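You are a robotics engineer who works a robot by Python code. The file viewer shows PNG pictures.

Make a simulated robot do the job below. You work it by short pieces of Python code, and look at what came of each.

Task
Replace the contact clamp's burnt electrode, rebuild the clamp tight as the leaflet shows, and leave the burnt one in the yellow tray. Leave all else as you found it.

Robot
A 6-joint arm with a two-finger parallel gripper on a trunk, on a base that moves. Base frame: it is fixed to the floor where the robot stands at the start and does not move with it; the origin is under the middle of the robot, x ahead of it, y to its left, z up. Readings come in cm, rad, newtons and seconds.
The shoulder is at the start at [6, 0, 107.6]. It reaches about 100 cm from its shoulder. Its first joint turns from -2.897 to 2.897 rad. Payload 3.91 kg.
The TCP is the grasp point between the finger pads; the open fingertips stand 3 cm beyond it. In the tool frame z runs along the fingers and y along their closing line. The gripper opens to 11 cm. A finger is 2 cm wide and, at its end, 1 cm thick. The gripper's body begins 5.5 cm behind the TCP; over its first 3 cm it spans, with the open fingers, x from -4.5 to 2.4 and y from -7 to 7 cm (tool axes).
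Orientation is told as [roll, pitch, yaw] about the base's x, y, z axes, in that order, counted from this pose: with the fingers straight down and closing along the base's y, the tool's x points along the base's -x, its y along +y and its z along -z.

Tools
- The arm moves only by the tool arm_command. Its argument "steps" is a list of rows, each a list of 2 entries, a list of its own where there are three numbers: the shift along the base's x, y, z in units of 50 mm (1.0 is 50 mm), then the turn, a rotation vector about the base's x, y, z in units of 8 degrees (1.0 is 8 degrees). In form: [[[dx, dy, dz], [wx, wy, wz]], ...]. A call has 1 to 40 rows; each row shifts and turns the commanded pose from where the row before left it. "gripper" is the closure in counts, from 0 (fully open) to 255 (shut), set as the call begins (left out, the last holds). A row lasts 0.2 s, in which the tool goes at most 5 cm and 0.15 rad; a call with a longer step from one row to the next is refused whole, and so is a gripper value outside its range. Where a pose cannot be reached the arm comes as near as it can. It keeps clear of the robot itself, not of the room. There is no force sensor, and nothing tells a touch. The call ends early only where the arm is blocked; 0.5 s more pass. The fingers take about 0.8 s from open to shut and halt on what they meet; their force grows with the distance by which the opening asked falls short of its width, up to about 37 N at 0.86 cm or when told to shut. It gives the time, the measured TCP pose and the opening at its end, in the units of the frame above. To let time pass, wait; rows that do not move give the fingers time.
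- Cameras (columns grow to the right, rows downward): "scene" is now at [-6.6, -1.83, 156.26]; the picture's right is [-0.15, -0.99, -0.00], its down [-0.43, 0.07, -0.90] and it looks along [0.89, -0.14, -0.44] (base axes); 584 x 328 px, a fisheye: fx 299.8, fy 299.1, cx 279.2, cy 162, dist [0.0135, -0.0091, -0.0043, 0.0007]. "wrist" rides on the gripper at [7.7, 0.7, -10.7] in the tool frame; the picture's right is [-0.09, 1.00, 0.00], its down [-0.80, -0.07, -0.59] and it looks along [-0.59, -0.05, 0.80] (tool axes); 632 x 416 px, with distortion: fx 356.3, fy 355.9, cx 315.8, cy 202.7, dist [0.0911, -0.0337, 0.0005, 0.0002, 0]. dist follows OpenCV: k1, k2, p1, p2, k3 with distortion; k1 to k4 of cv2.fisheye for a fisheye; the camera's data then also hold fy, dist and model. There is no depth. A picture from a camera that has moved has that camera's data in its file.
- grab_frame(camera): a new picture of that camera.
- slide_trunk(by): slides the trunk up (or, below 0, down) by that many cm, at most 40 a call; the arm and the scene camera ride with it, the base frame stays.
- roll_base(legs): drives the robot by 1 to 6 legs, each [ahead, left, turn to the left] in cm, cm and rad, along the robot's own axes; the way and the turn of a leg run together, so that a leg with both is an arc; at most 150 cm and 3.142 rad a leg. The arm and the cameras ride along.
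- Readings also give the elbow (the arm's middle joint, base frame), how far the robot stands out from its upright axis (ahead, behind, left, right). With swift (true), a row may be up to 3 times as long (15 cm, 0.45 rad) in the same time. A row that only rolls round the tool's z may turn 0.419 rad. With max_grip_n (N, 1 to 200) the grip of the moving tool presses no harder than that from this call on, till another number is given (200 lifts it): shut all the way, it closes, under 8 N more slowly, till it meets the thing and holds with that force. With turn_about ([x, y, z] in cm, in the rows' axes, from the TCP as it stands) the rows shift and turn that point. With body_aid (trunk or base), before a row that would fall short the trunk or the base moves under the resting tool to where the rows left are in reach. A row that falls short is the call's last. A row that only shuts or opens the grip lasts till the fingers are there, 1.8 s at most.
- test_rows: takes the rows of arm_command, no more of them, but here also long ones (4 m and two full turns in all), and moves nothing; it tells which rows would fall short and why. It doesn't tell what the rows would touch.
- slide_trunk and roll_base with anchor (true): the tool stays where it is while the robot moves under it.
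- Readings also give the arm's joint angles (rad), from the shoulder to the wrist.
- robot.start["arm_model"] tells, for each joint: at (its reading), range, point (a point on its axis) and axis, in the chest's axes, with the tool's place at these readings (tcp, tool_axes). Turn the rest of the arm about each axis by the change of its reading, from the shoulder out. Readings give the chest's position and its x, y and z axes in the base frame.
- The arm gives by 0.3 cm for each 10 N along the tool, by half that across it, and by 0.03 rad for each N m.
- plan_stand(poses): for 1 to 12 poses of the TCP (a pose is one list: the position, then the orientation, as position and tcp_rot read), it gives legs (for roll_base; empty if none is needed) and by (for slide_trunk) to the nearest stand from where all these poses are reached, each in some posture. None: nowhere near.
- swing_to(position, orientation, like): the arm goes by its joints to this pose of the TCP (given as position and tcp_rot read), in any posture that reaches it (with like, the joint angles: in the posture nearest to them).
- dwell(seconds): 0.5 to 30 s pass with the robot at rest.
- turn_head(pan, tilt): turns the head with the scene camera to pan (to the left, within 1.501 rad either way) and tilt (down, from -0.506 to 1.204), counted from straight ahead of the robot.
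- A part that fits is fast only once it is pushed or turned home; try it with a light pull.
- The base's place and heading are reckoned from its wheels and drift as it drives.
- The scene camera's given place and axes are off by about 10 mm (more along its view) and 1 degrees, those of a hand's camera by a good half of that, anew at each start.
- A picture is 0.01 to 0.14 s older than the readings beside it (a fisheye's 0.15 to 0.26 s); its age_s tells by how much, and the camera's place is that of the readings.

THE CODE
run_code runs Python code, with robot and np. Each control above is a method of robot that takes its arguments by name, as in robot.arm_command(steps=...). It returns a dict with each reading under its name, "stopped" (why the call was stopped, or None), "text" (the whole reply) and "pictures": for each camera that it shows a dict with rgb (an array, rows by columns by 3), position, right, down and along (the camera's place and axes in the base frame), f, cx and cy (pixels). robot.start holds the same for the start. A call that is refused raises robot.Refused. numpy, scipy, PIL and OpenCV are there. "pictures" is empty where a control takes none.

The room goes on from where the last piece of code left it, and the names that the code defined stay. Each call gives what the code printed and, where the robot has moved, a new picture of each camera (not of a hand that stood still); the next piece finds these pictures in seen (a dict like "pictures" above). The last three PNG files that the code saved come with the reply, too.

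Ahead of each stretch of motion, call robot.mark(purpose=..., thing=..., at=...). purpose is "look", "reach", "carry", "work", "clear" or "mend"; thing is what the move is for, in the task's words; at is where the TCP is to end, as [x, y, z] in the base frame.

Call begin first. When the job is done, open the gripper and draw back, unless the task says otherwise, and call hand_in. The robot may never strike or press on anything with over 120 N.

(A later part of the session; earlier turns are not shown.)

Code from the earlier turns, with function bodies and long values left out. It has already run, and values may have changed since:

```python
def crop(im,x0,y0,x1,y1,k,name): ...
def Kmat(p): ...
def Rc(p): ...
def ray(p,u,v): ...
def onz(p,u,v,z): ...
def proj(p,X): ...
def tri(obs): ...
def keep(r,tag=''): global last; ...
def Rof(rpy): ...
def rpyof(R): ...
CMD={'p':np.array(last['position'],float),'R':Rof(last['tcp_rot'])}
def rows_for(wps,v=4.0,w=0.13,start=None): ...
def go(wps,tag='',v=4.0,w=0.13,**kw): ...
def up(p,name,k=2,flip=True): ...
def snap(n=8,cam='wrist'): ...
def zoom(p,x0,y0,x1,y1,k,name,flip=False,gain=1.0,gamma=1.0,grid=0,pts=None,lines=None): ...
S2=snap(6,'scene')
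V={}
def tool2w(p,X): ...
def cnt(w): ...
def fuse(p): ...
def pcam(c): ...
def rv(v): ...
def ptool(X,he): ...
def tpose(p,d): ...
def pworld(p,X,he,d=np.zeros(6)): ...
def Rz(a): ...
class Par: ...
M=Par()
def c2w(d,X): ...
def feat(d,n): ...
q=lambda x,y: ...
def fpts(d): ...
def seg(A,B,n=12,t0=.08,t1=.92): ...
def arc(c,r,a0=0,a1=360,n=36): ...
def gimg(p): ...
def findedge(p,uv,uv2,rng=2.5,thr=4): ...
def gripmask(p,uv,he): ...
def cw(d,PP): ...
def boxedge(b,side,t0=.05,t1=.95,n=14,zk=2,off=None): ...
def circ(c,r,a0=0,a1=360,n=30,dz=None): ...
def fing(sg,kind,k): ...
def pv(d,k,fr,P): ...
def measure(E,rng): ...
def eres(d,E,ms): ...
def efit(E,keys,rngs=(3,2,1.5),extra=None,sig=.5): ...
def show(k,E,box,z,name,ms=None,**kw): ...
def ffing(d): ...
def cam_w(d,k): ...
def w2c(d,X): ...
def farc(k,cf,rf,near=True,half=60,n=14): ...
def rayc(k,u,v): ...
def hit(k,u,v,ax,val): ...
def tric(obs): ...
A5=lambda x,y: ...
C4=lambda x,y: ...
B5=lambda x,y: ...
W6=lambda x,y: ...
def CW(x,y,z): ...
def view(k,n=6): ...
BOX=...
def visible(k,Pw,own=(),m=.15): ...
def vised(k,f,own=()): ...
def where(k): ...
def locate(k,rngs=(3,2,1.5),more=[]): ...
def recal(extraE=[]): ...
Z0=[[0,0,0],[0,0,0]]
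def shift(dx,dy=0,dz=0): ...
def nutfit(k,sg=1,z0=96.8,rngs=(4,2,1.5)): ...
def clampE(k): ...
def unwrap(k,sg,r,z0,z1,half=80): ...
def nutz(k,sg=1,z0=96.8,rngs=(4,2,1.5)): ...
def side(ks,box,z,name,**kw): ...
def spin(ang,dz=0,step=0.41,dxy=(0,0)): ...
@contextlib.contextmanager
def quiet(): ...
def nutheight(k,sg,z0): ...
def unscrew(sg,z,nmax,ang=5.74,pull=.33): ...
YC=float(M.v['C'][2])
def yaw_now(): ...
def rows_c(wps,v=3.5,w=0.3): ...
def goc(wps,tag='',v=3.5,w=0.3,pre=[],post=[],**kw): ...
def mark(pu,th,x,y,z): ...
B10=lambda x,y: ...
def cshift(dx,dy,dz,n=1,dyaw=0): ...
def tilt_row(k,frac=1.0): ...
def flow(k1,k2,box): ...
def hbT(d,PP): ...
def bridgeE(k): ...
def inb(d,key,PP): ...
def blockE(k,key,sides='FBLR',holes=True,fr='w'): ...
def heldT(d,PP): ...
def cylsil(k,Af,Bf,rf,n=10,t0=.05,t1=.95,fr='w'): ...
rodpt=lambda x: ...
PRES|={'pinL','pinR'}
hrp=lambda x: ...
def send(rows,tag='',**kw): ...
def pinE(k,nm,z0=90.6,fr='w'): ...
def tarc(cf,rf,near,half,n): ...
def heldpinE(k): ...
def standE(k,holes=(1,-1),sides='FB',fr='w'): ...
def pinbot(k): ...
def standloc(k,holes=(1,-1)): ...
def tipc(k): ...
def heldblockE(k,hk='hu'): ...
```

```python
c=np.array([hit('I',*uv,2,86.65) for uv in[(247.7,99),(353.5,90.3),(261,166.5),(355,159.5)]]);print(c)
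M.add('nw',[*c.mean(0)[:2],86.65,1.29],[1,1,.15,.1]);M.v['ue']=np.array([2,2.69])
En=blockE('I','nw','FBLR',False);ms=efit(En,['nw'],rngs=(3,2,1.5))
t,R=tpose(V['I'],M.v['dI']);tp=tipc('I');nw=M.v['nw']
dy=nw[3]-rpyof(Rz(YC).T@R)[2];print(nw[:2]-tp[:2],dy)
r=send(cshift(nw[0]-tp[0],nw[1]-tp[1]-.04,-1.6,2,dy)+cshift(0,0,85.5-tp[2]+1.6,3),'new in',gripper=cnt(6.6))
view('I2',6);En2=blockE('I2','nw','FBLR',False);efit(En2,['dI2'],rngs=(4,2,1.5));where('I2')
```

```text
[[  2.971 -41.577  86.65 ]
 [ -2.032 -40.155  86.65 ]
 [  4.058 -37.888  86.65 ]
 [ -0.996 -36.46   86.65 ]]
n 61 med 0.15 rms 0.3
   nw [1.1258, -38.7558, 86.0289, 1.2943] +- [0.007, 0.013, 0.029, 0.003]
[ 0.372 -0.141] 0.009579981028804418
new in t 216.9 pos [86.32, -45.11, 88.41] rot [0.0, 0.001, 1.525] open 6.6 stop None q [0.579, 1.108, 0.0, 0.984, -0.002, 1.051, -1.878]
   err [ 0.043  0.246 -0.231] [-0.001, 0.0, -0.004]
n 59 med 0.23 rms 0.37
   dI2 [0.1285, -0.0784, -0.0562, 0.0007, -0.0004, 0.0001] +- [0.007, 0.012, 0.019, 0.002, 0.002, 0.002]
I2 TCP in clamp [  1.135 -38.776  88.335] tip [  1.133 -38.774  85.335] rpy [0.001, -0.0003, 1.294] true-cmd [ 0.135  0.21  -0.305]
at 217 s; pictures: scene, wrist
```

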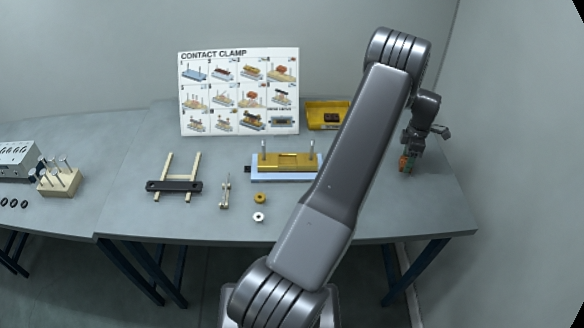

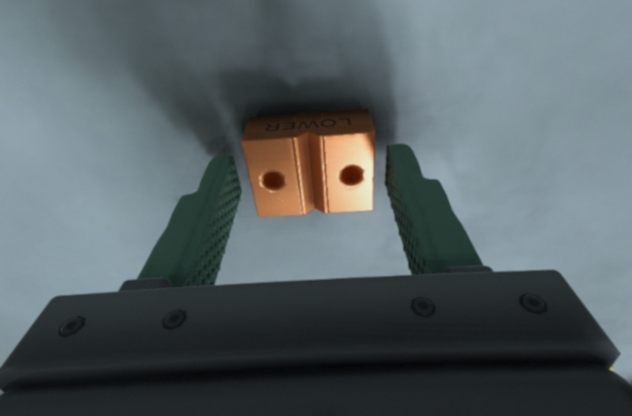

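```python
M.v['dI2']=np.zeros(6)
zoom(V['I2'],225,95,395,230,6,'a.png',grid=10)
ueK=M.v['ue'].copy()
M.add('nw',M.v['nw'].copy());M.v['nw'][2]=86.3
En=blockE('I','nw','FBLR',False)+blockE('I2','nw','FBLR',False)
ms=efit(En,['nw','ue','dI','dI2'],rngs=(4,2,1.5))
show('I2',En,(225,95,395,230),6,'b.png',ms)
print(tric([('I',353.5,90.3),('w',117,172.7)]),tric([('I',355,159.5),('w',149,176.3)]),tric([('I',349.5,75.5),('w',123.3,162.3)]),tric([('I',247.7,99),('w',122.5,198.7)]))
```

```text
n 119 med 0.13 rms 0.24
   nw [0.955, -38.9683, 86.5873, 1.2934] +- [0.046, 0.075, 0.129, 0.002]
   ue [1.9188, 2.6018] +- [0.017, 0.023]
   dI [-0.055, 0.0259, -0.026, 0.0001, 0.0008, -0.0003] +- [0.036, 0.037, 0.044, 0.002, 0.002, 0.002]
   dI2 [0.0552, -0.026, 0.033, -0.0001, -0.0002, 0.0003] +- [0.036, 0.037, 0.039, 0.002, 0.002, 0.002]
(array([ -2.091, -39.974,  86.202]), [[0.2, -0.3], [0.1, 0.1]]) (array([ -1.054, -36.16 ,  86.104]), [[0.6, -0.8], [0.3, 0.4]]) (array([ -2.07 , -39.998,  83.913]), [[0.2, -0.4], [0.1, 0.1]]) (array([  2.935, -41.474,  86.054]), [[2.0, -2.8], [0.8, 1.0]])
at 217 s; pictures: a.png, b.png
```

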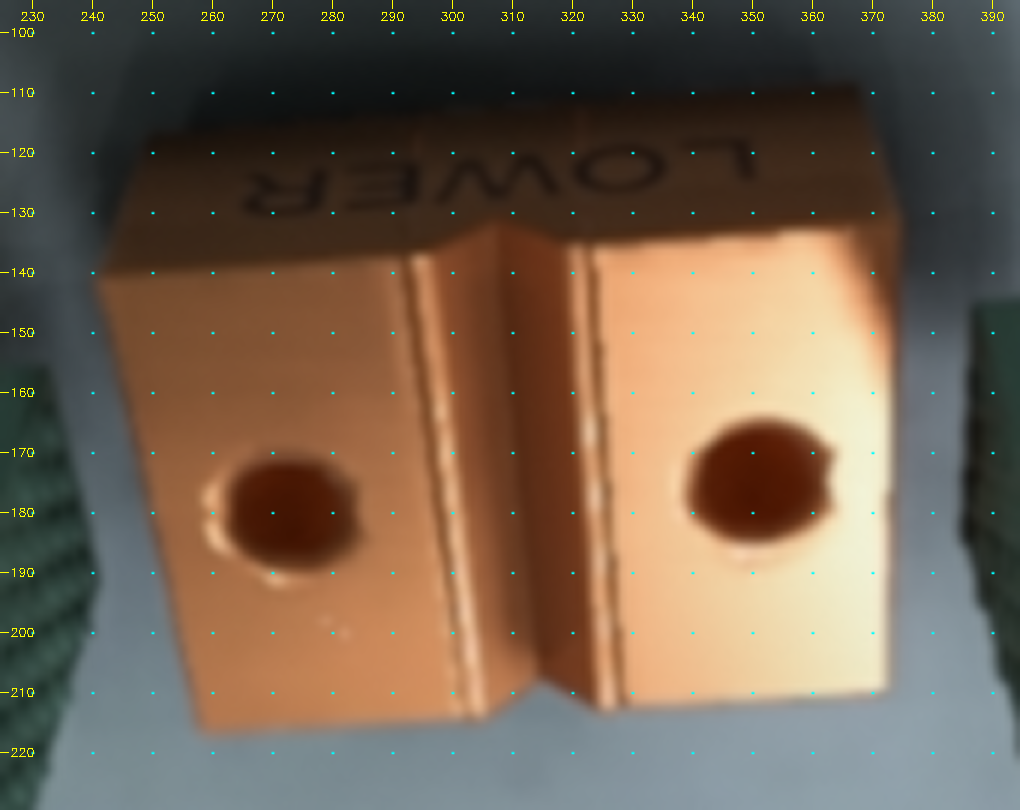

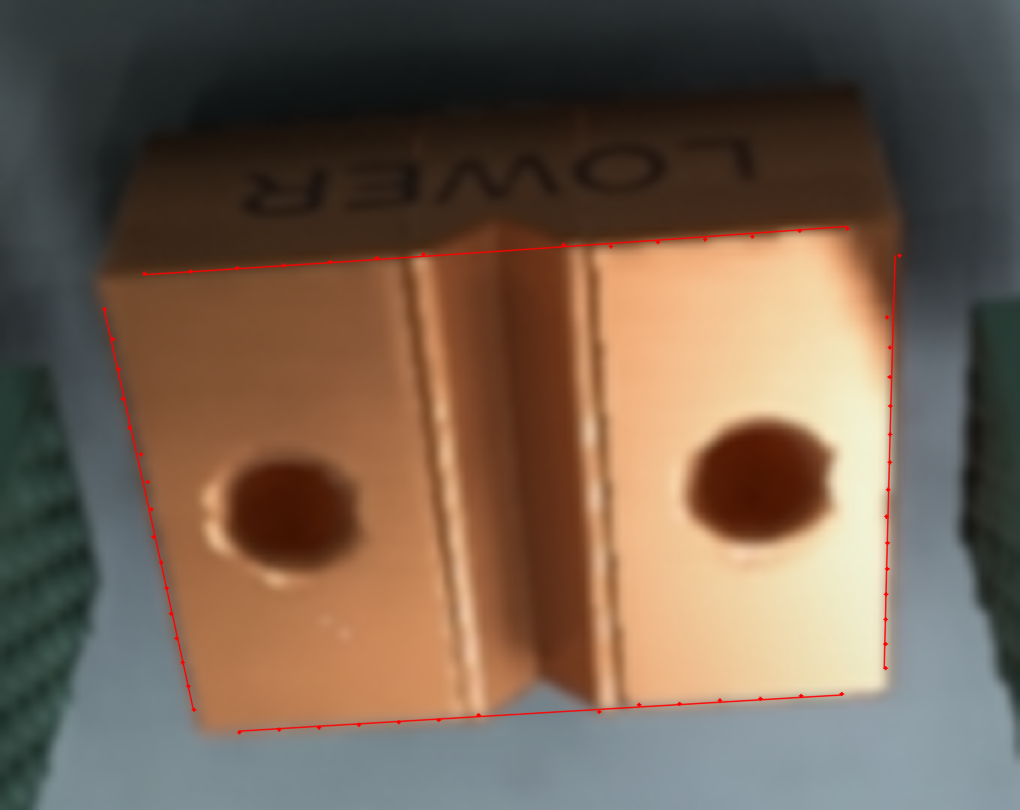

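```python
M.v['ue']=ueK
r=send(cshift(0,0,-.25)+[Z0],'deeper')
r=send([Z0],'grip',gripper=255)
view('I3',6)
assert abs(r['opening']-5.39)<.08
mark("carry","new electrode",0,0,92.05)
OFF=np.array([0.0,0.25,-0.15])
r=goc([(1,-38.5,93,1.2,2.0),(-1,-25,101,0.6),(-2,-8,102.3,0.1),(0,0,101.5,0),(0,0,96,0,2)],'over pocket',w=.148)
BOX['held']=([-2,-2.7,91.7],[2,2.7,94.3]);PRES.add('held')
view('J',10);E_,ms=locate('J');PRES.discard('held')
M.add('he_',[0,0,1.85,0,0],[.3,.1,.3,.01,.005])
ms=efit(heldblockE('J','hl'),['he_'],rngs=(4,2,1.5));show('J',heldblockE('J','hl'),(220,70,400,240),6,'a.png',ms)
```

```text
deeper t 217.3 pos [86.3, -45.03, 88.16] rot [0.0, 0.001, 1.525] open 6.6 stop None q [0.579, 1.11, 0.0, 0.984, -0.002, 1.045, -1.878]
   err [ 0.023  0.326 -0.231] [-0.001, 0.0, -0.004]
grip t 218.5 pos [86.28, -45.01, 88.16] rot [0.002, 0.001, 1.525] open 5.36 stop None q [0.579, 1.11, 0.0, 0.984, 0.0, 1.049, -1.88]
   err [ 0.003  0.346 -0.231] [-0.001, 0.002, -0.004]
over pocket t 223.3 pos [76.67, -7.52, 96.0] rot [-0.004, 0.002, 0.225] open 5.36 stop None q [-0.082, 0.717, 0.0, 1.536, -0.003, 0.89, 0.084]
   err [ 0.193  0.376 -0.15 ] [-0.004, 0.001, -0.005]
   in clamp frame [ 0.217  0.079 96.   ]
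n 112 med 0.11 rms 0.26
   dJ [-0.1123, -0.0819, 0.0619, -0.0005, 0.0004, 0.0012] +- [0.007, 0.007, 0.006, 0.001, 0.001, 0.001]
J TCP in clamp [ 0.024 -0.005 96.121] tip [ 0.014 -0.014 93.121] rpy [-0.0031, 0.003, -0.0047] true-cmd [ 0.024  0.251 -0.029]
n 50 med 0.05 rms 0.11
   he_ [-0.1122, 0.03, 2.2922, -0.0024, -0.0001] +- [0.017, 0.008, 0.023, 0.002, 0.005]
at 223 s; pictures: scene, wrist, a.png
```

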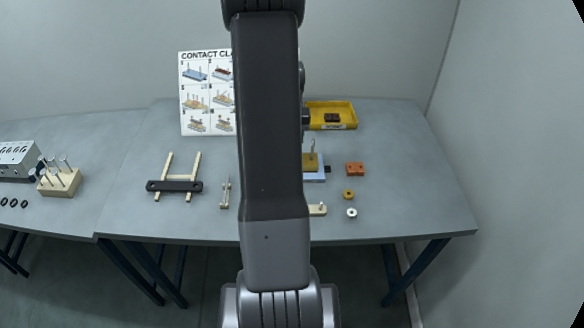

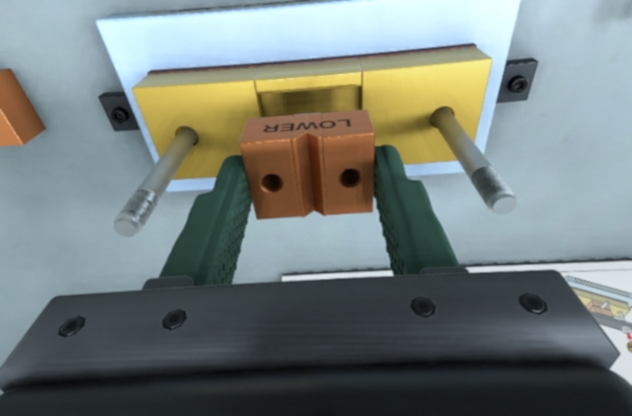

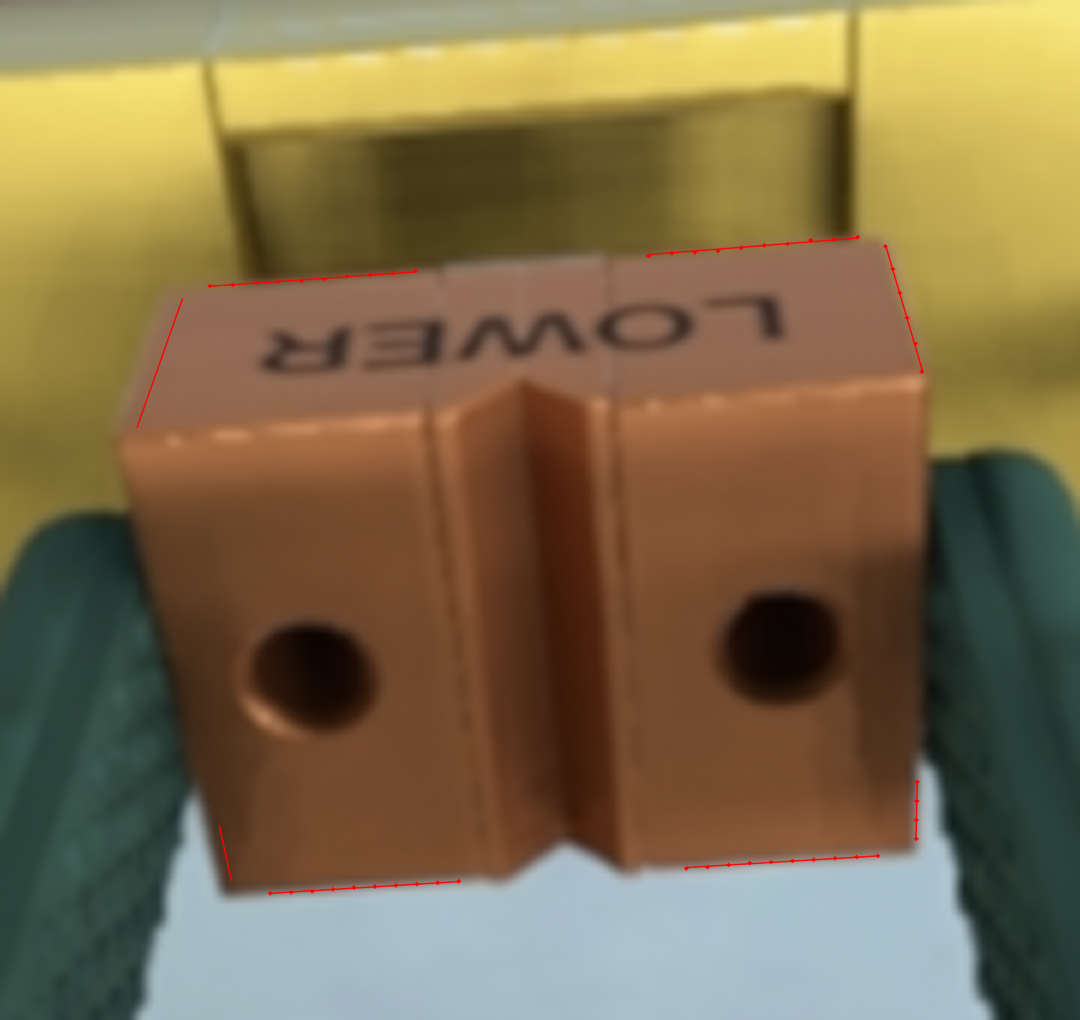

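```python
M.add('ue',[2,2.69]);M.add('lo',[0,0,90.22,0],[.1,.1,1,.01])
El=[]
for k in('D4','B3','D','F','F2','A'): 
    El+=[(k,'w',lambda d,sg=sg:inb(d,'lo',seg([d['ue'][0],sg*2.5,0],[d['ue'][0],sg*.9,0],8,0,1))) for sg in(1,-1)]+blockE(k,'lo','LR',False)
    El+=[(k,'w',lambda d,sg=sg:inb(d,'lo',seg([-d['ue'][0],sg*2.5,0],[-d['ue'][0],sg*.9,0],8,0,1))) for sg in(1,-1)]
efit(El,['lo','ue'],rngs=(2,1.5))
for k in('F3','G','H','I3','J'):
    M.add('he_',[0,0,1.8 if k in 'F3GH' else 1.95,0,0],[.3,.1,.3,.01,.003]);M.add('hl',2.4,.3)
    E_=heldblockE(k,'hl') if k!='F3' else heldblockE(k,'hl')[:4]+[(k,'t',lambda d,sg=sg:heldT(d,seg([1.8,sg*2.69,0],[1.2,sg*2.69,0],6,0,1))) for sg in(1,-1)]
    print(k);ms=efit(E_,['he_','hl'],rngs=(4,2,1.5))
show('J',heldblockE('J','hl'),(220,70,400,240),6,'a.png',ms)
side(['F3','G','J'],(230,100,390,230),4,'b.png',gamma=.7)
```

```text
n 351 med 0.24 rms 0.42
   lo [0.0777, -0.0267, 90.0693, -0.0014] +- [0.014, 0.003, 0.026, 0.001]
   ue [1.9963, 2.723] +- [0.004, 0.005]
F3
n 37 med 0.08 rms 0.36
   he_ [0.0335, 0.002, 1.8266, 0.0029, 0.0003] +- [0.026, 0.006, 0.03, 0.003, 0.003]
   hl 2.4 +- 0.3
G
n 55 med 0.1 rms 0.36
   he_ [-0.0413, -0.0074, 1.6922, 0.0007, 0.0002] +- [0.016, 0.006, 0.021, 0.002, 0.003]
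   hl 2.5394 +- 0.024
H
n 60 med 0.07 rms 0.1
   he_ [-0.0243, -0.0061, 1.8954, 0.0009, -0.0003] +- [0.014, 0.005, 0.019, 0.002, 0.003]
   hl 2.3177 +- 0.022
I3
n 47 med 0.17 rms 0.25
   he_ [0.0985, -0.0147, 2.0342, -0.0027, -0.0002] +- [0.017, 0.006, 0.022, 0.003, 0.003]
   hl 2.2924 +- 0.031
J
n 60 med 0.12 rms 0.2
   he_ [0.105, -0.0191, 2.0197, -0.0042, -0.0] +- [0.016, 0.006, 0.021, 0.002, 0.003]
   hl 2.309 +- 0.025
at 223 s; pictures: a.png, b.png
```

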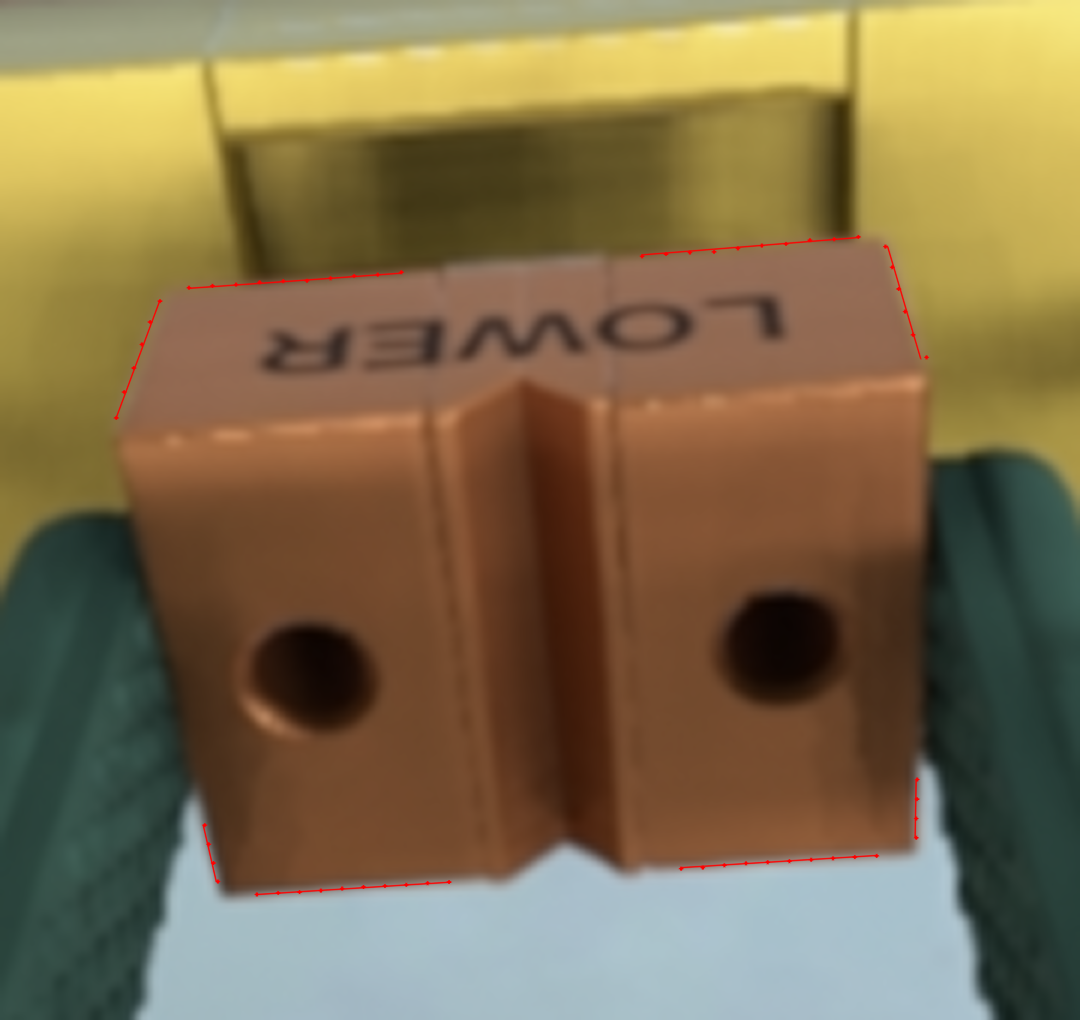

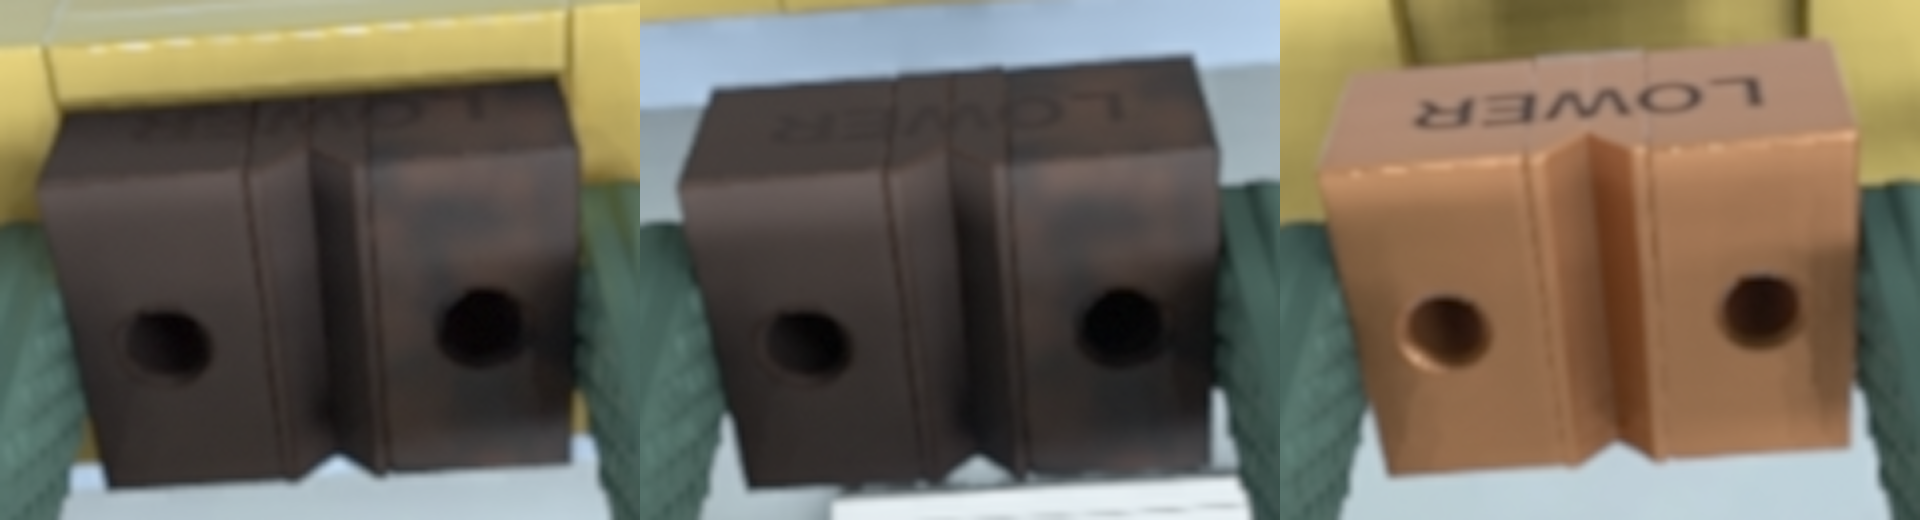

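```python
def heldc(k,z=None):
    t,R=tpose(V[k],M.v['d'+k]);h=M.v['he_'];return w2c(M.v,t+R@(h[:3]+[0,0,z]))[0]
r=send(cshift(.09,-.02,-1.0)+cshift(0,0,-1.75,3),'approach')
BOX['held']=([-2,-2.7,89],[2,2.7,91.4]);PRES.add('held')
view('J2',6);E_,ms=locate('J2');PRES.discard('held');print('block bottom centre',heldc('J2',2.32))
zoom(V['J2'],220,80,400,240,6,'a.png')
```

```text
approach t 224.4 pos [76.62, -7.69, 93.28] rot [-0.004, 0.002, 0.225] open 5.36 stop None q [-0.08, 0.768, 0.0, 1.55, -0.003, 0.826, 0.084]
   err [ 0.051  0.205 -0.12 ] [-0.004, 0.001, -0.005]
n 89 med 0.2 rms 0.26
   dJ2 [-0.0528, 0.0055, 0.0168, -0.0003, 0.0, -0.0002] +- [0.005, 0.007, 0.006, 0.001, 0.001, 0.001]
J2 TCP in clamp [ 0.066 -0.067 93.297] tip [ 0.059 -0.077 90.297] rpy [-0.0034, 0.0024, -0.0051] true-cmd [-0.012  0.199 -0.103]
block bottom centre [-0.049 -0.1   88.958]
at 224 s; pictures: scene, wrist, a.png
```

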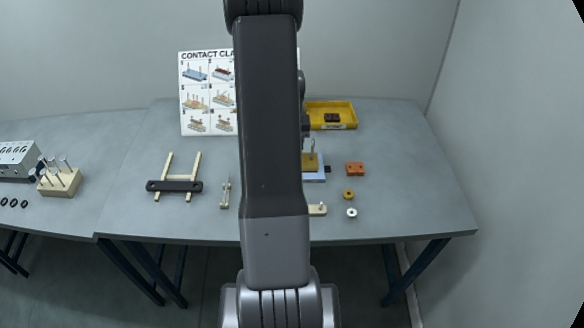

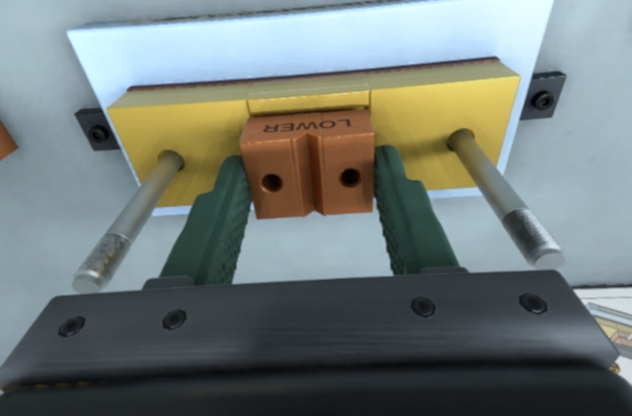

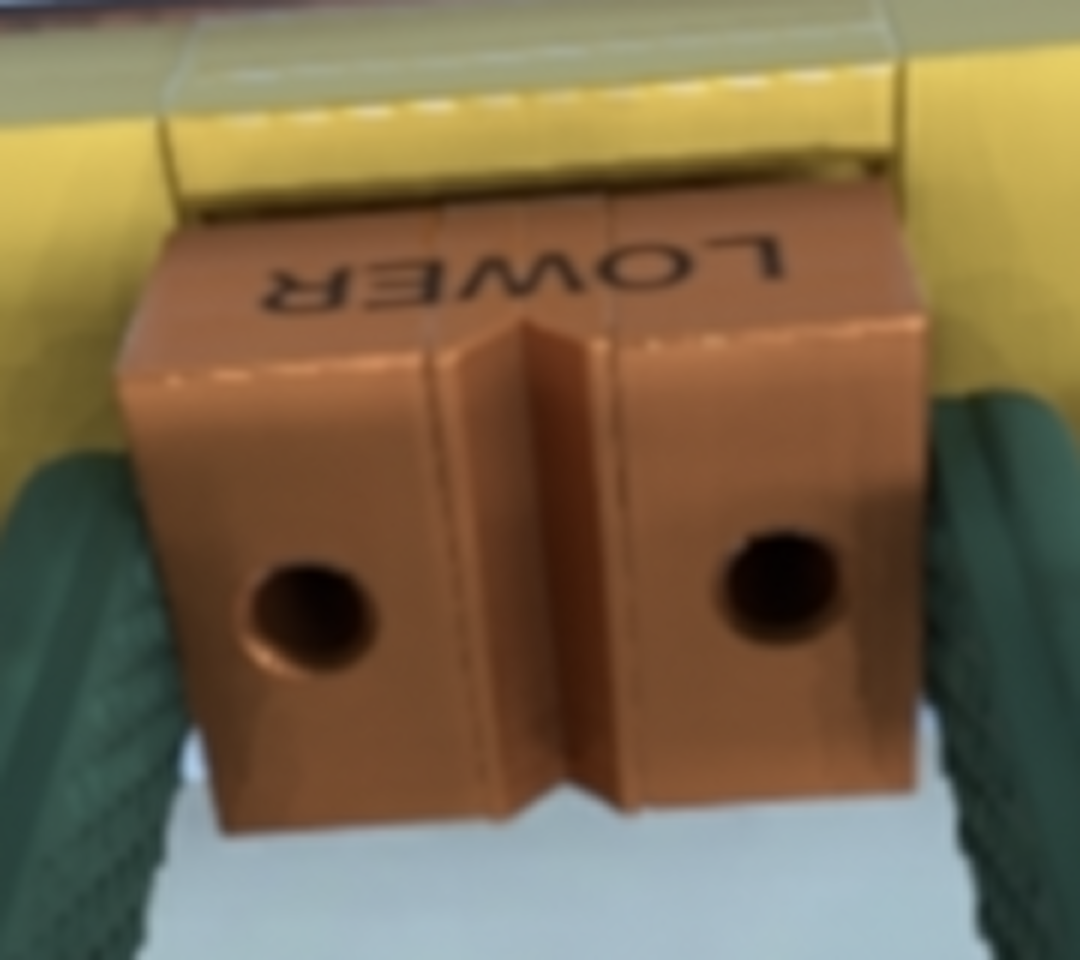

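```python
r=send(cshift(.04,.07,-.05)+cshift(0,0,-.7,3),'enter')
BOX['held']=([-2,-2.7,88],[2,2.7,90.7]);PRES.add('held')
view('J3',6);E_,ms=locate('J3');print('block bottom centre',heldc('J3',2.32))
if heldc('J3',2.32)[2]<88.45:
    r=send(cshift(0,0,-.6,3),'seat')
    view('J4',6);E_,ms=locate('J4');print('block bottom centre',heldc('J4',2.32))
    ms=efit(heldblockE('J4','hl')[:4],['he_'],rngs=(2,1.5))
    side(['F3','J4'],(220,80,400,240),4,'a.png',gamma=.8)
PRES.discard('held')
```

```text
enter t 225.7 pos [76.74, -7.6, 92.71] rot [-0.004, 0.002, 0.225] open 5.36 stop None q [-0.082, 0.78, 0.0, 1.55, -0.003, 0.812, 0.086]
   err [0.148 0.218 0.06 ] [-0.004, 0.001, -0.005]
n 80 med 0.21 rms 0.46
   dJ3 [-0.059, 0.0451, -0.0314, -0.0023, 0.0006, -0.0] +- [0.009, 0.016, 0.01, 0.001, 0.001, 0.001]
J3 TCP in clamp [ 0.141  0.048 92.623] tip [ 0.129  0.034 89.623] rpy [-0.0045, 0.0037, -0.0049] true-cmd [ 0.011  0.25  -0.027]
block bottom centre [ 0.019  0.01  88.283]
seat t 226.4 pos [76.74, -7.55, 92.08] rot [-0.002, 0.0, 0.225] open 5.36 stop None q [-0.082, 0.791, 0.0, 1.55, -0.002, 0.803, 0.082]
   err [0.148 0.268 0.03 ] [-0.002, -0.0, -0.005]
n 80 med 0.25 rms 0.29
   dJ4 [-0.0725, 0.0686, -0.0273, -0.0023, 0.0017, 0.0001] +- [0.008, 0.014, 0.008, 0.001, 0.001, 0.001]
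J4 TCP in clamp [ 0.169  0.042 92.213] tip [ 0.161  0.034 89.213] rpy [-0.0027, 0.0029, -0.0044] true-cmd [0.04  0.251 0.163]
block bottom centre [ 0.052  0.012 87.874]
n 26 med 0.05 rms 0.08
   he_ [0.1088, -0.007, 2.0125, -0.0023, 0.0] +- [0.036, 0.012, 0.045, 0.004, 0.003]
at 226 s; pictures: scene, wrist, a.png
```

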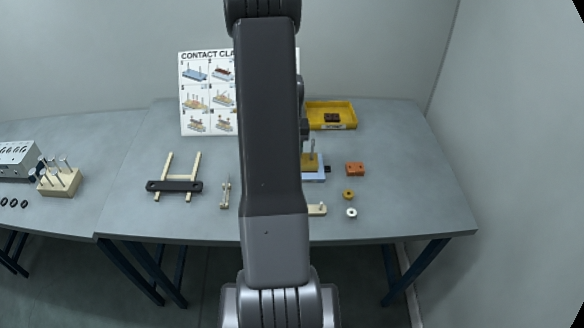

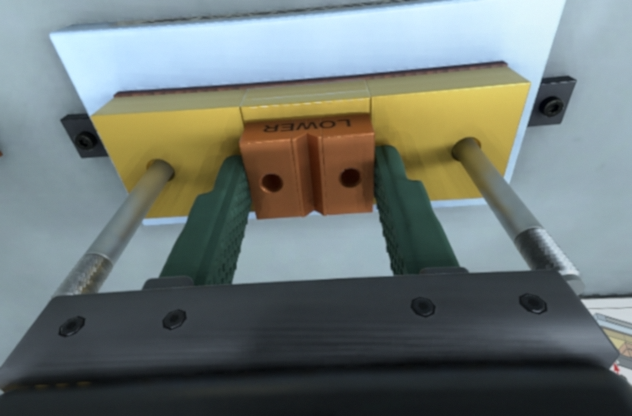

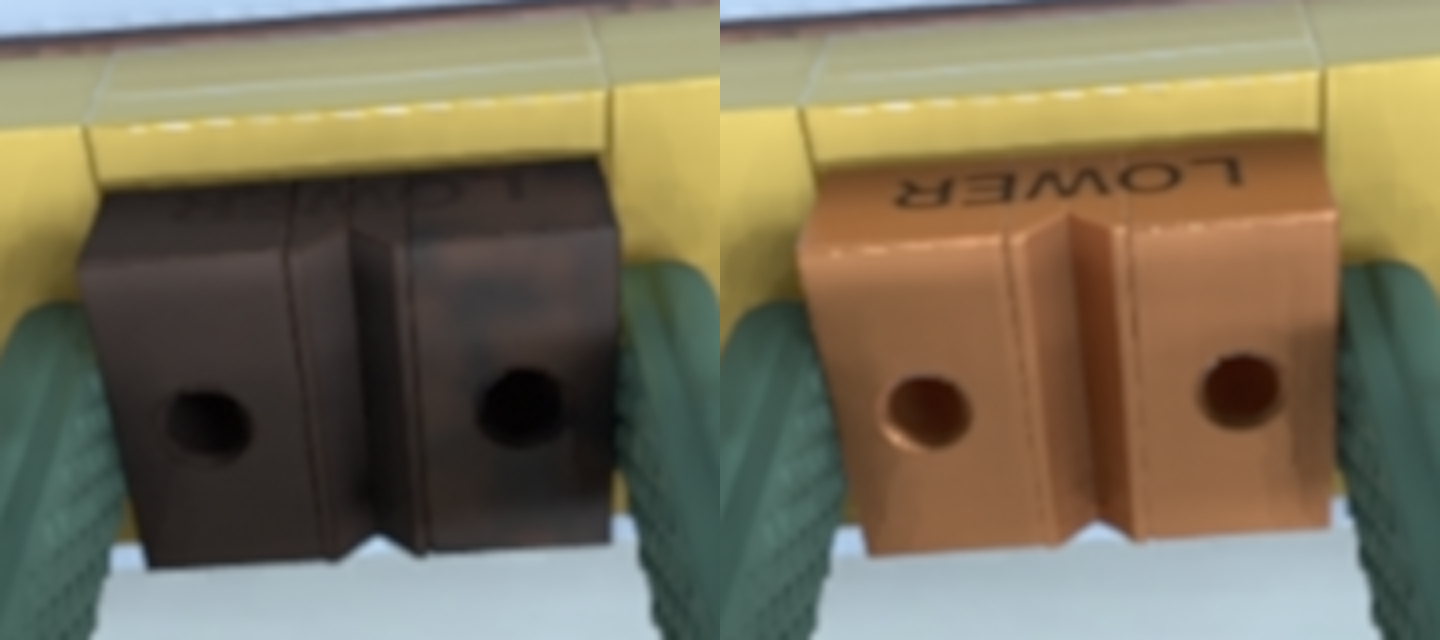

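```python
mark("work","new electrode",0.15,0,92.15)
r=send(cshift(0,0,-.25)+[Z0],'press')
PRES.add('held');view('J5',4);locate('J5');PRES.discard('held')
mark("clear","new electrode",0,0,96)
r=send(cshift(0,0,.35)+[Z0,Z0],'release',gripper=cnt(6.6))
r=send(cshift(0,0,3.5,3),'up')
PRES.add('lower')
view('K',10);locate('K')
M.add('lo',[0,0,90.2,0],[.1,.1,.05,.01]);M.add('ue',[2,2.69])
def lowE(k):
    E=[(k,'w',lambda d,sg=sg:inb(d,'lo',seg([d['ue'][0],sg*2.5,0],[d['ue'][0],sg*.9,0],8,0,1))) for sg in(1,-1)]+blockE(k,'lo','LR',False)
    return E+[(k,'w',lambda d,sg=sg:inb(d,'lo',seg([-d['ue'][0],sg*2.5,0],[-d['ue'][0],sg*.9,0],8,0,1))) for sg in(1,-1)]
ms=efit(lowE('K'),['lo'],rngs=(2.5,1.5))
M.add('hL',[0,1.7,90.2],[.1,.1,.02]);M.add('hR',[0,-1.7,90.2],[.1,.1,.02]);M.add('rho',.48)
Eh=[('K','w',circ('hL','rho',n=20)),('K','w',circ('hR','rho',n=20))];ms2=efit(Eh,['hL','hR','rho'],rngs=(2.5,1.5))
show('K',lowE('K')+Eh,(240,70,385,195),8,'a.png',ms+ms2)
```

```text
press t 226.9 pos [76.74, -7.57, 92.07] rot [0.002, 0.001, 0.226] open 5.36 stop None q [-0.08, 0.792, 0.0, 1.548, 0.003, 0.801, 0.077]
   err [0.148 0.248 0.27 ] [0.002, 0.001, -0.004]
n 80 med 0.21 rms 0.33
   dJ5 [-0.0554, -0.0044, 0.0444, -0.0028, 0.0005, 0.0002] +- [0.008, 0.015, 0.009, 0.001, 0.001, 0.001]
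J5 TCP in clamp [ 0.168  0.038 92.19 ] tip [ 0.164  0.04  89.19 ] rpy [0.0005, 0.0014, -0.0045] true-cmd [0.04  0.247 0.39 ]
release t 227.7 pos [76.73, -7.55, 92.04] rot [0.002, 0.003, 0.226] open 6.59 stop None q [-0.08, 0.792, 0.0, 1.548, 0.003, 0.799, 0.077]
   err [ 0.138  0.268 -0.11 ] [0.001, 0.003, -0.004]
up t 228.7 pos [76.82, -7.74, 95.6] rot [0.002, 0.001, 0.226] open 6.59 stop None q [-0.079, 0.728, 0.0, 1.536, 0.003, 0.878, 0.075]
   err [ 0.228  0.078 -0.05 ] [0.002, 0.001, -0.004]
n 116 med 0.12 rms 0.22
   dK [-0.0893, -0.0284, 0.0611, 0.0003, -0.0007, 0.0007] +- [0.006, 0.007, 0.006, 0.001, 0.001, 0.001]
K TCP in clamp [ 0.094 -0.102 95.666] tip [ 0.095 -0.094 92.666] rpy [0.0027, -0.0002, -0.0031] true-cmd [-0.     0.094  0.016]
n 61 med 0.29 rms 0.41
   lo [0.068, -0.0062, 90.1615, 0.0002] +- [0.014, 0.007, 0.026, 0.003]
n 40 med 0.13 rms 0.31
   hL [0.037, 1.7243, 90.2015] +- [0.014, 0.009, 0.02]
   hR [0.056, -1.6552, 90.2002] +- [0.014, 0.01, 0.02]
   rho 0.445 +- 0.005
at 229 s; pictures: scene, wrist, a.png
```

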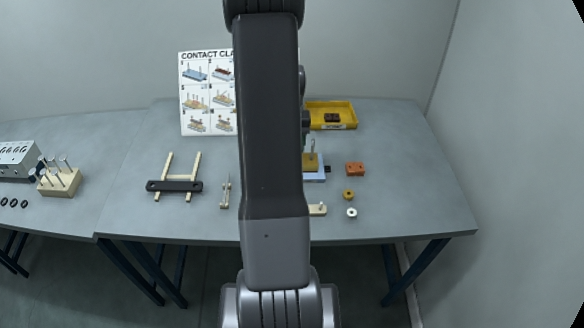

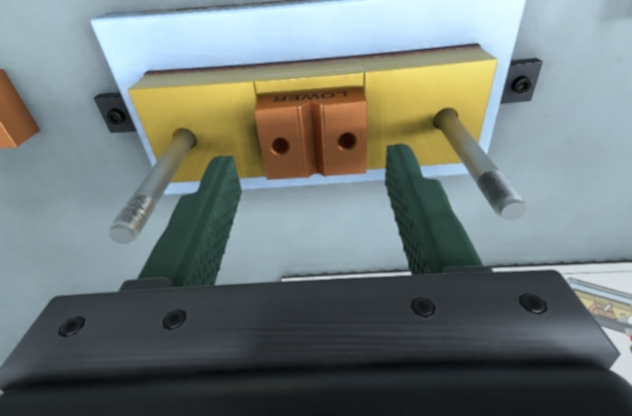

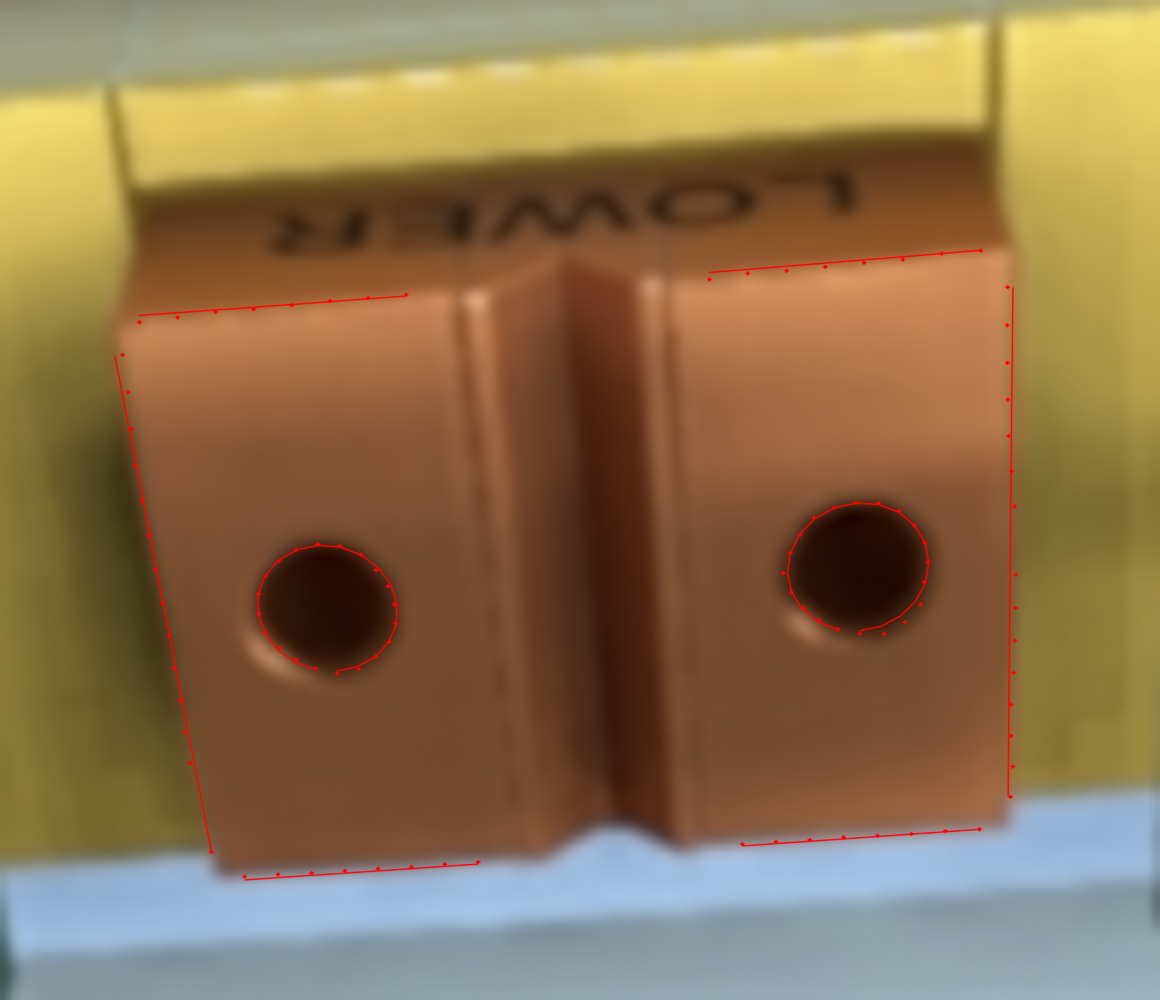

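```python
mark("reach","left pin",-15.95,-3.47,89.55)
OFF=np.array([0.03,0.15,-0.1])
r=goc([(-6,-1,97.5,0),(-14.5,-3.4,96,0),(-15.95,-3.47,92.7,0,1.5)],'to pinL',w=.148,gripper=cnt(2.0))
view('L',8);standloc('L',())
def standpinE(k,nm,sil=True):
    zt=M.v[nm][2]
    at=lambda z:(lambda d:np.array([d[nm][0]+d[nm][3]*(z-d[nm][2]),d[nm][1]+d[nm][4]*(z-d[nm][2]),z]))
    E=[(k,'h',farc(k,lambda d:d[nm][:3],lambda d:d['rpt'],False,60,10))]
    if sil:E+=[(a,'h',c) for a,b,c in cylsil(k,at(85.9),at(zt-.2),lambda d:d['rp'],8)]
    return E
M.add('sL',[-15.95,-3.47,88.15,0,0],[.3,.3,.08,.1,.1]);M.add('sR',[-15.95,-8.47,88.15,0,0],[.3,.3,.08,.1,.1])
Ep=standpinE('L','sL')+standpinE('L','sR')+standpinE('E','sL')+standpinE('E3','sL')
def inhole(d): return np.array([(d[n][i]+d[n][3+i]*(85.3-d[n][2])-c[i])/.03 for n,c in(('sL',(-15.95,-3.474)),('sR',(-15.95,-8.474))) for i in(0,1)])
ms=efit(Ep,['sL','sR'],rngs=(4,2.5,1.5),extra=inhole)
show('L',Ep,(160,90,370,200),7,'a.png',ms,gamma=.9)
```

```text
to pinL t 230.6 pos [61.66, -14.77, 92.84] rot [0.002, 0.001, 0.226] open 2.03 stop None q [-0.014, 0.564, 0.0, 2.023, 0.003, 0.553, 0.009]
   err [-0.046  0.037  0.04 ] [0.002, 0.001, -0.004]
   in clamp frame [-16.05   -3.562  92.84 ]
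n 32 med 0.1 rms 0.13
   dL [-0.0349, 0.103, -0.0187, 0.0016, 0.0003, -0.0001] +- [0.019, 0.017, 0.03, 0.002, 0.002, 0.002]
L TCP in clamp [-16.068  -3.4    92.839] tip [-16.068  -3.39   89.839] rpy [0.0035, -0.0001, -0.004] true-cmd [-0.101  0.191  0.039]
n 82 med 0.16 rms 0.48
   sL [-15.9353, -3.4642, 88.1841, 0.0067, -0.0078] +- [0.026, 0.012, 0.038, 0.014, 0.008]
   sR [-15.9136, -8.4839, 88.1524, 0.0116, -0.005] +- [0.045, 0.033, 0.077, 0.019, 0.015]
at 231 s; pictures: scene, wrist, a.png
```

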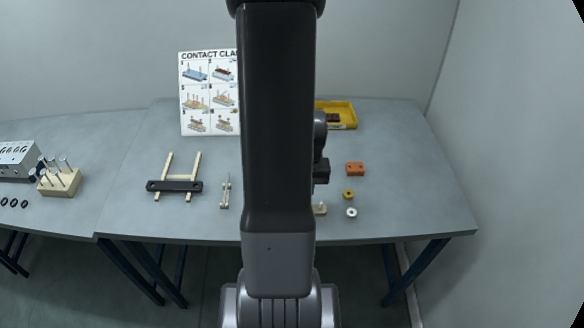

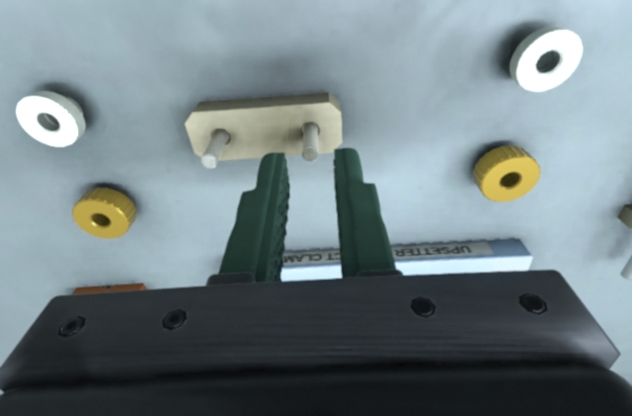

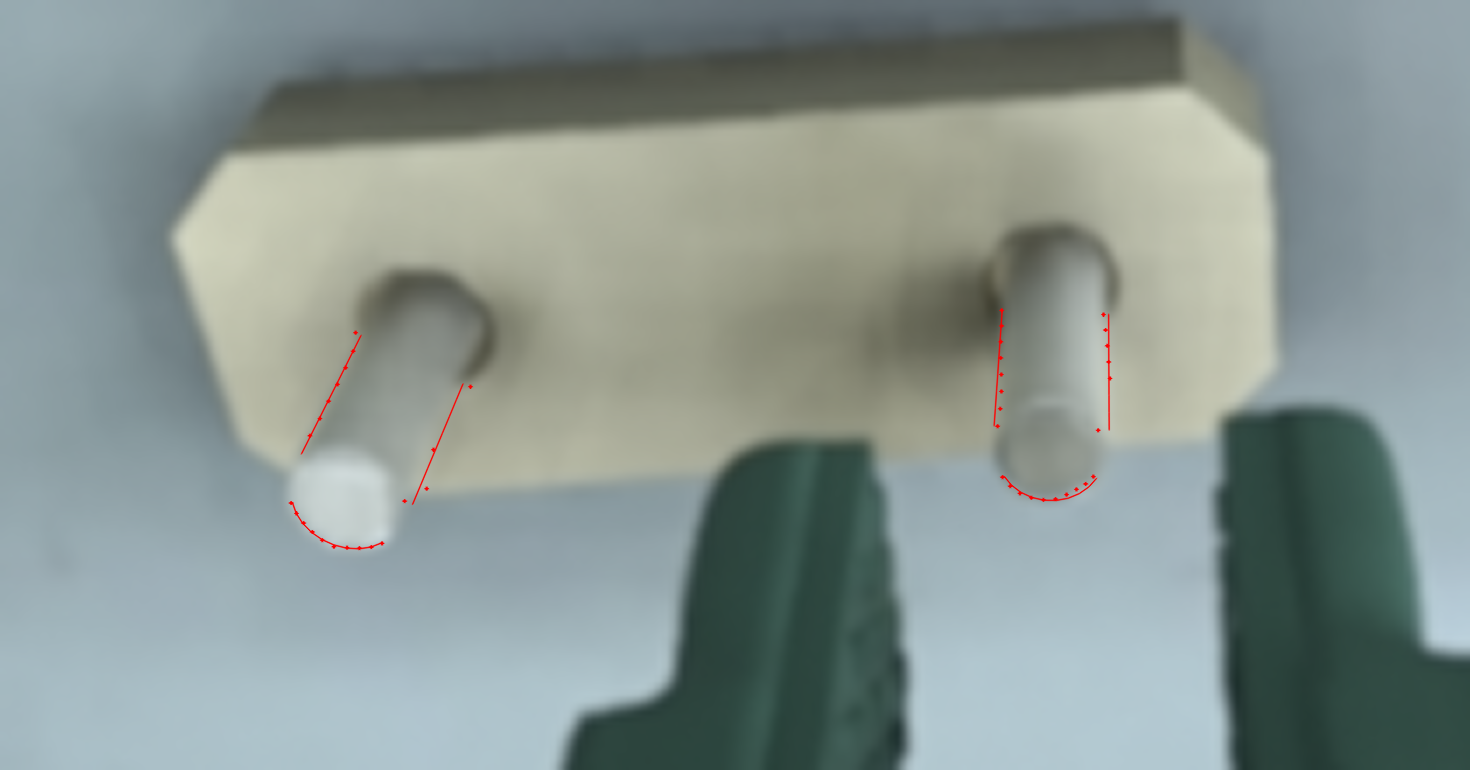

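```python
def fetch_pin(nm,k0,label,hy):
    s_=M.v[nm];tp=tipc(k0)
    send(cshift(s_[0]-tp[0],s_[1]-tp[1]-.02,-.9)+cshift(0,0,86.55-tp[2]+.9,3),'pin in')
    view('M',4);standloc('M',());tp=tipc('M')
    if abs(tp[1]-s_[1])>.08 or abs(tp[0]-s_[0])>.25: send(cshift((s_[0]-tp[0])*.7,(s_[1]-tp[1])*.8,0)+[Z0],'centre')
    r=send([Z0],'grip',gripper=255,max_grip_n=25)
    assert .55<r['opening']<.85
    view('M2',6);standloc('M2',());tp=tipc('M2')
    M.add('hp',[tp[0]-s_[0],0,tp[2]+3-88.16,0,0],[.04,.03,.05,.015,.02])
    mark("carry",label,0.05,hy,93.9)
    rows,y=rows_c([(-14,s_[1]*.9,97,0),(-4,hy,98.5,0),(0.05,hy,97.8,0,2.5),(0.05,hy,95.8,0,1.0)],w=.148,v=3.5)
    p0=CMD['p'].copy();CMD['p']=p0+[0,0,1.6]
    rows,y=rows_c([(-15,s_[1],96,0),(-4,hy,98.5,0),(0.05,hy,97.8,0,2.5),(0.05,hy,95.8,0,1.0)],w=.148,v=3.5);CMD['p']=p0
    send(cshift(0,0,1.6,3)+rows,'over hole')
    view('M3',10);E_,ms=locate('M3')
    ms=efit(heldpinE('M3'),['hp'],rngs=(4,2,1.5));print('pin bottom',pinbot('M3'))
    show('M3',heldpinE('M3'),(230,90,390,210),7,'a.png',ms,gamma=.7)
OFF=np.array([0.08,0.2,-0.1])
fetch_pin('sL','L','left pin',1.71)
```

```text
pin in t 231.8 pos [61.73, -14.55, 89.4] rot [0.002, 0.001, 0.224] open 2.03 stop None q [-0.014, 0.663, 0.0, 2.03, 0.005, 0.449, 0.007]
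   err [-0.127  0.319 -0.111] [0.002, 0.001, -0.006]
n 28 med 0.09 rms 0.25
   dM [0.0302, 0.0496, -0.0036, 0.0007, -0.0003, 0.0002] +- [0.019, 0.016, 0.03, 0.002, 0.002, 0.002]
M TCP in clamp [-15.928  -3.405  89.417] tip [-15.928  -3.395  86.417] rpy [0.0034, -0.0001, -0.0047] true-cmd [-0.114  0.28  -0.094]
grip t 233.4 pos [61.78, -14.59, 89.45] rot [0.003, 0.004, 0.229] open 0.69 stop None q [-0.012, 0.663, 0.0, 2.026, 0.003, 0.457, 0.007]
   err [-0.077  0.279 -0.061] [0.002, 0.005, -0.001]
n 29 med 0.07 rms 0.31
   dM2 [-0.0277, 0.0044, -0.0145, 0.0003, 0.0002, -0.0004] +- [0.016, 0.013, 0.026, 0.002, 0.002, 0.002]
M2 TCP in clamp [-15.902  -3.451  89.437] tip [-15.914  -3.44   86.437] rpy [0.0035, 0.0042, -0.003] true-cmd [-0.078  0.241 -0.074]
over hole t 236.3 pos [76.23, -5.95, 95.9] rot [0.003, 0.004, 0.227] open 0.69 stop None q [-0.117, 0.723, 0.0, 1.538, 0.003, 0.885, 0.112]
   err [0.173 0.22  0.   ] [0.002, 0.005, -0.003]
n 123 med 0.14 rms 0.27
   dM3 [-0.1611, 0.0269, -0.0526, 0.0003, 0.0003, 0.0012] +- [0.006, 0.007, 0.006, 0.001, 0.001, 0.001]
M3 TCP in clamp [ 0.02   1.795 95.831] tip [ 0.005  1.804 92.831] rpy [0.003, 0.005, -0.0028] true-cmd [ 0.031  0.276 -0.069]
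n 27 med 0.18 rms 0.34
   hp [0.0334, -0.0041, 1.2976, -0.0004, -0.0024] +- [0.027, 0.016, 0.037, 0.004, 0.005]
pin bottom [-0.037  1.797 90.895]
at 236 s; pictures: scene, wrist, a.png
```

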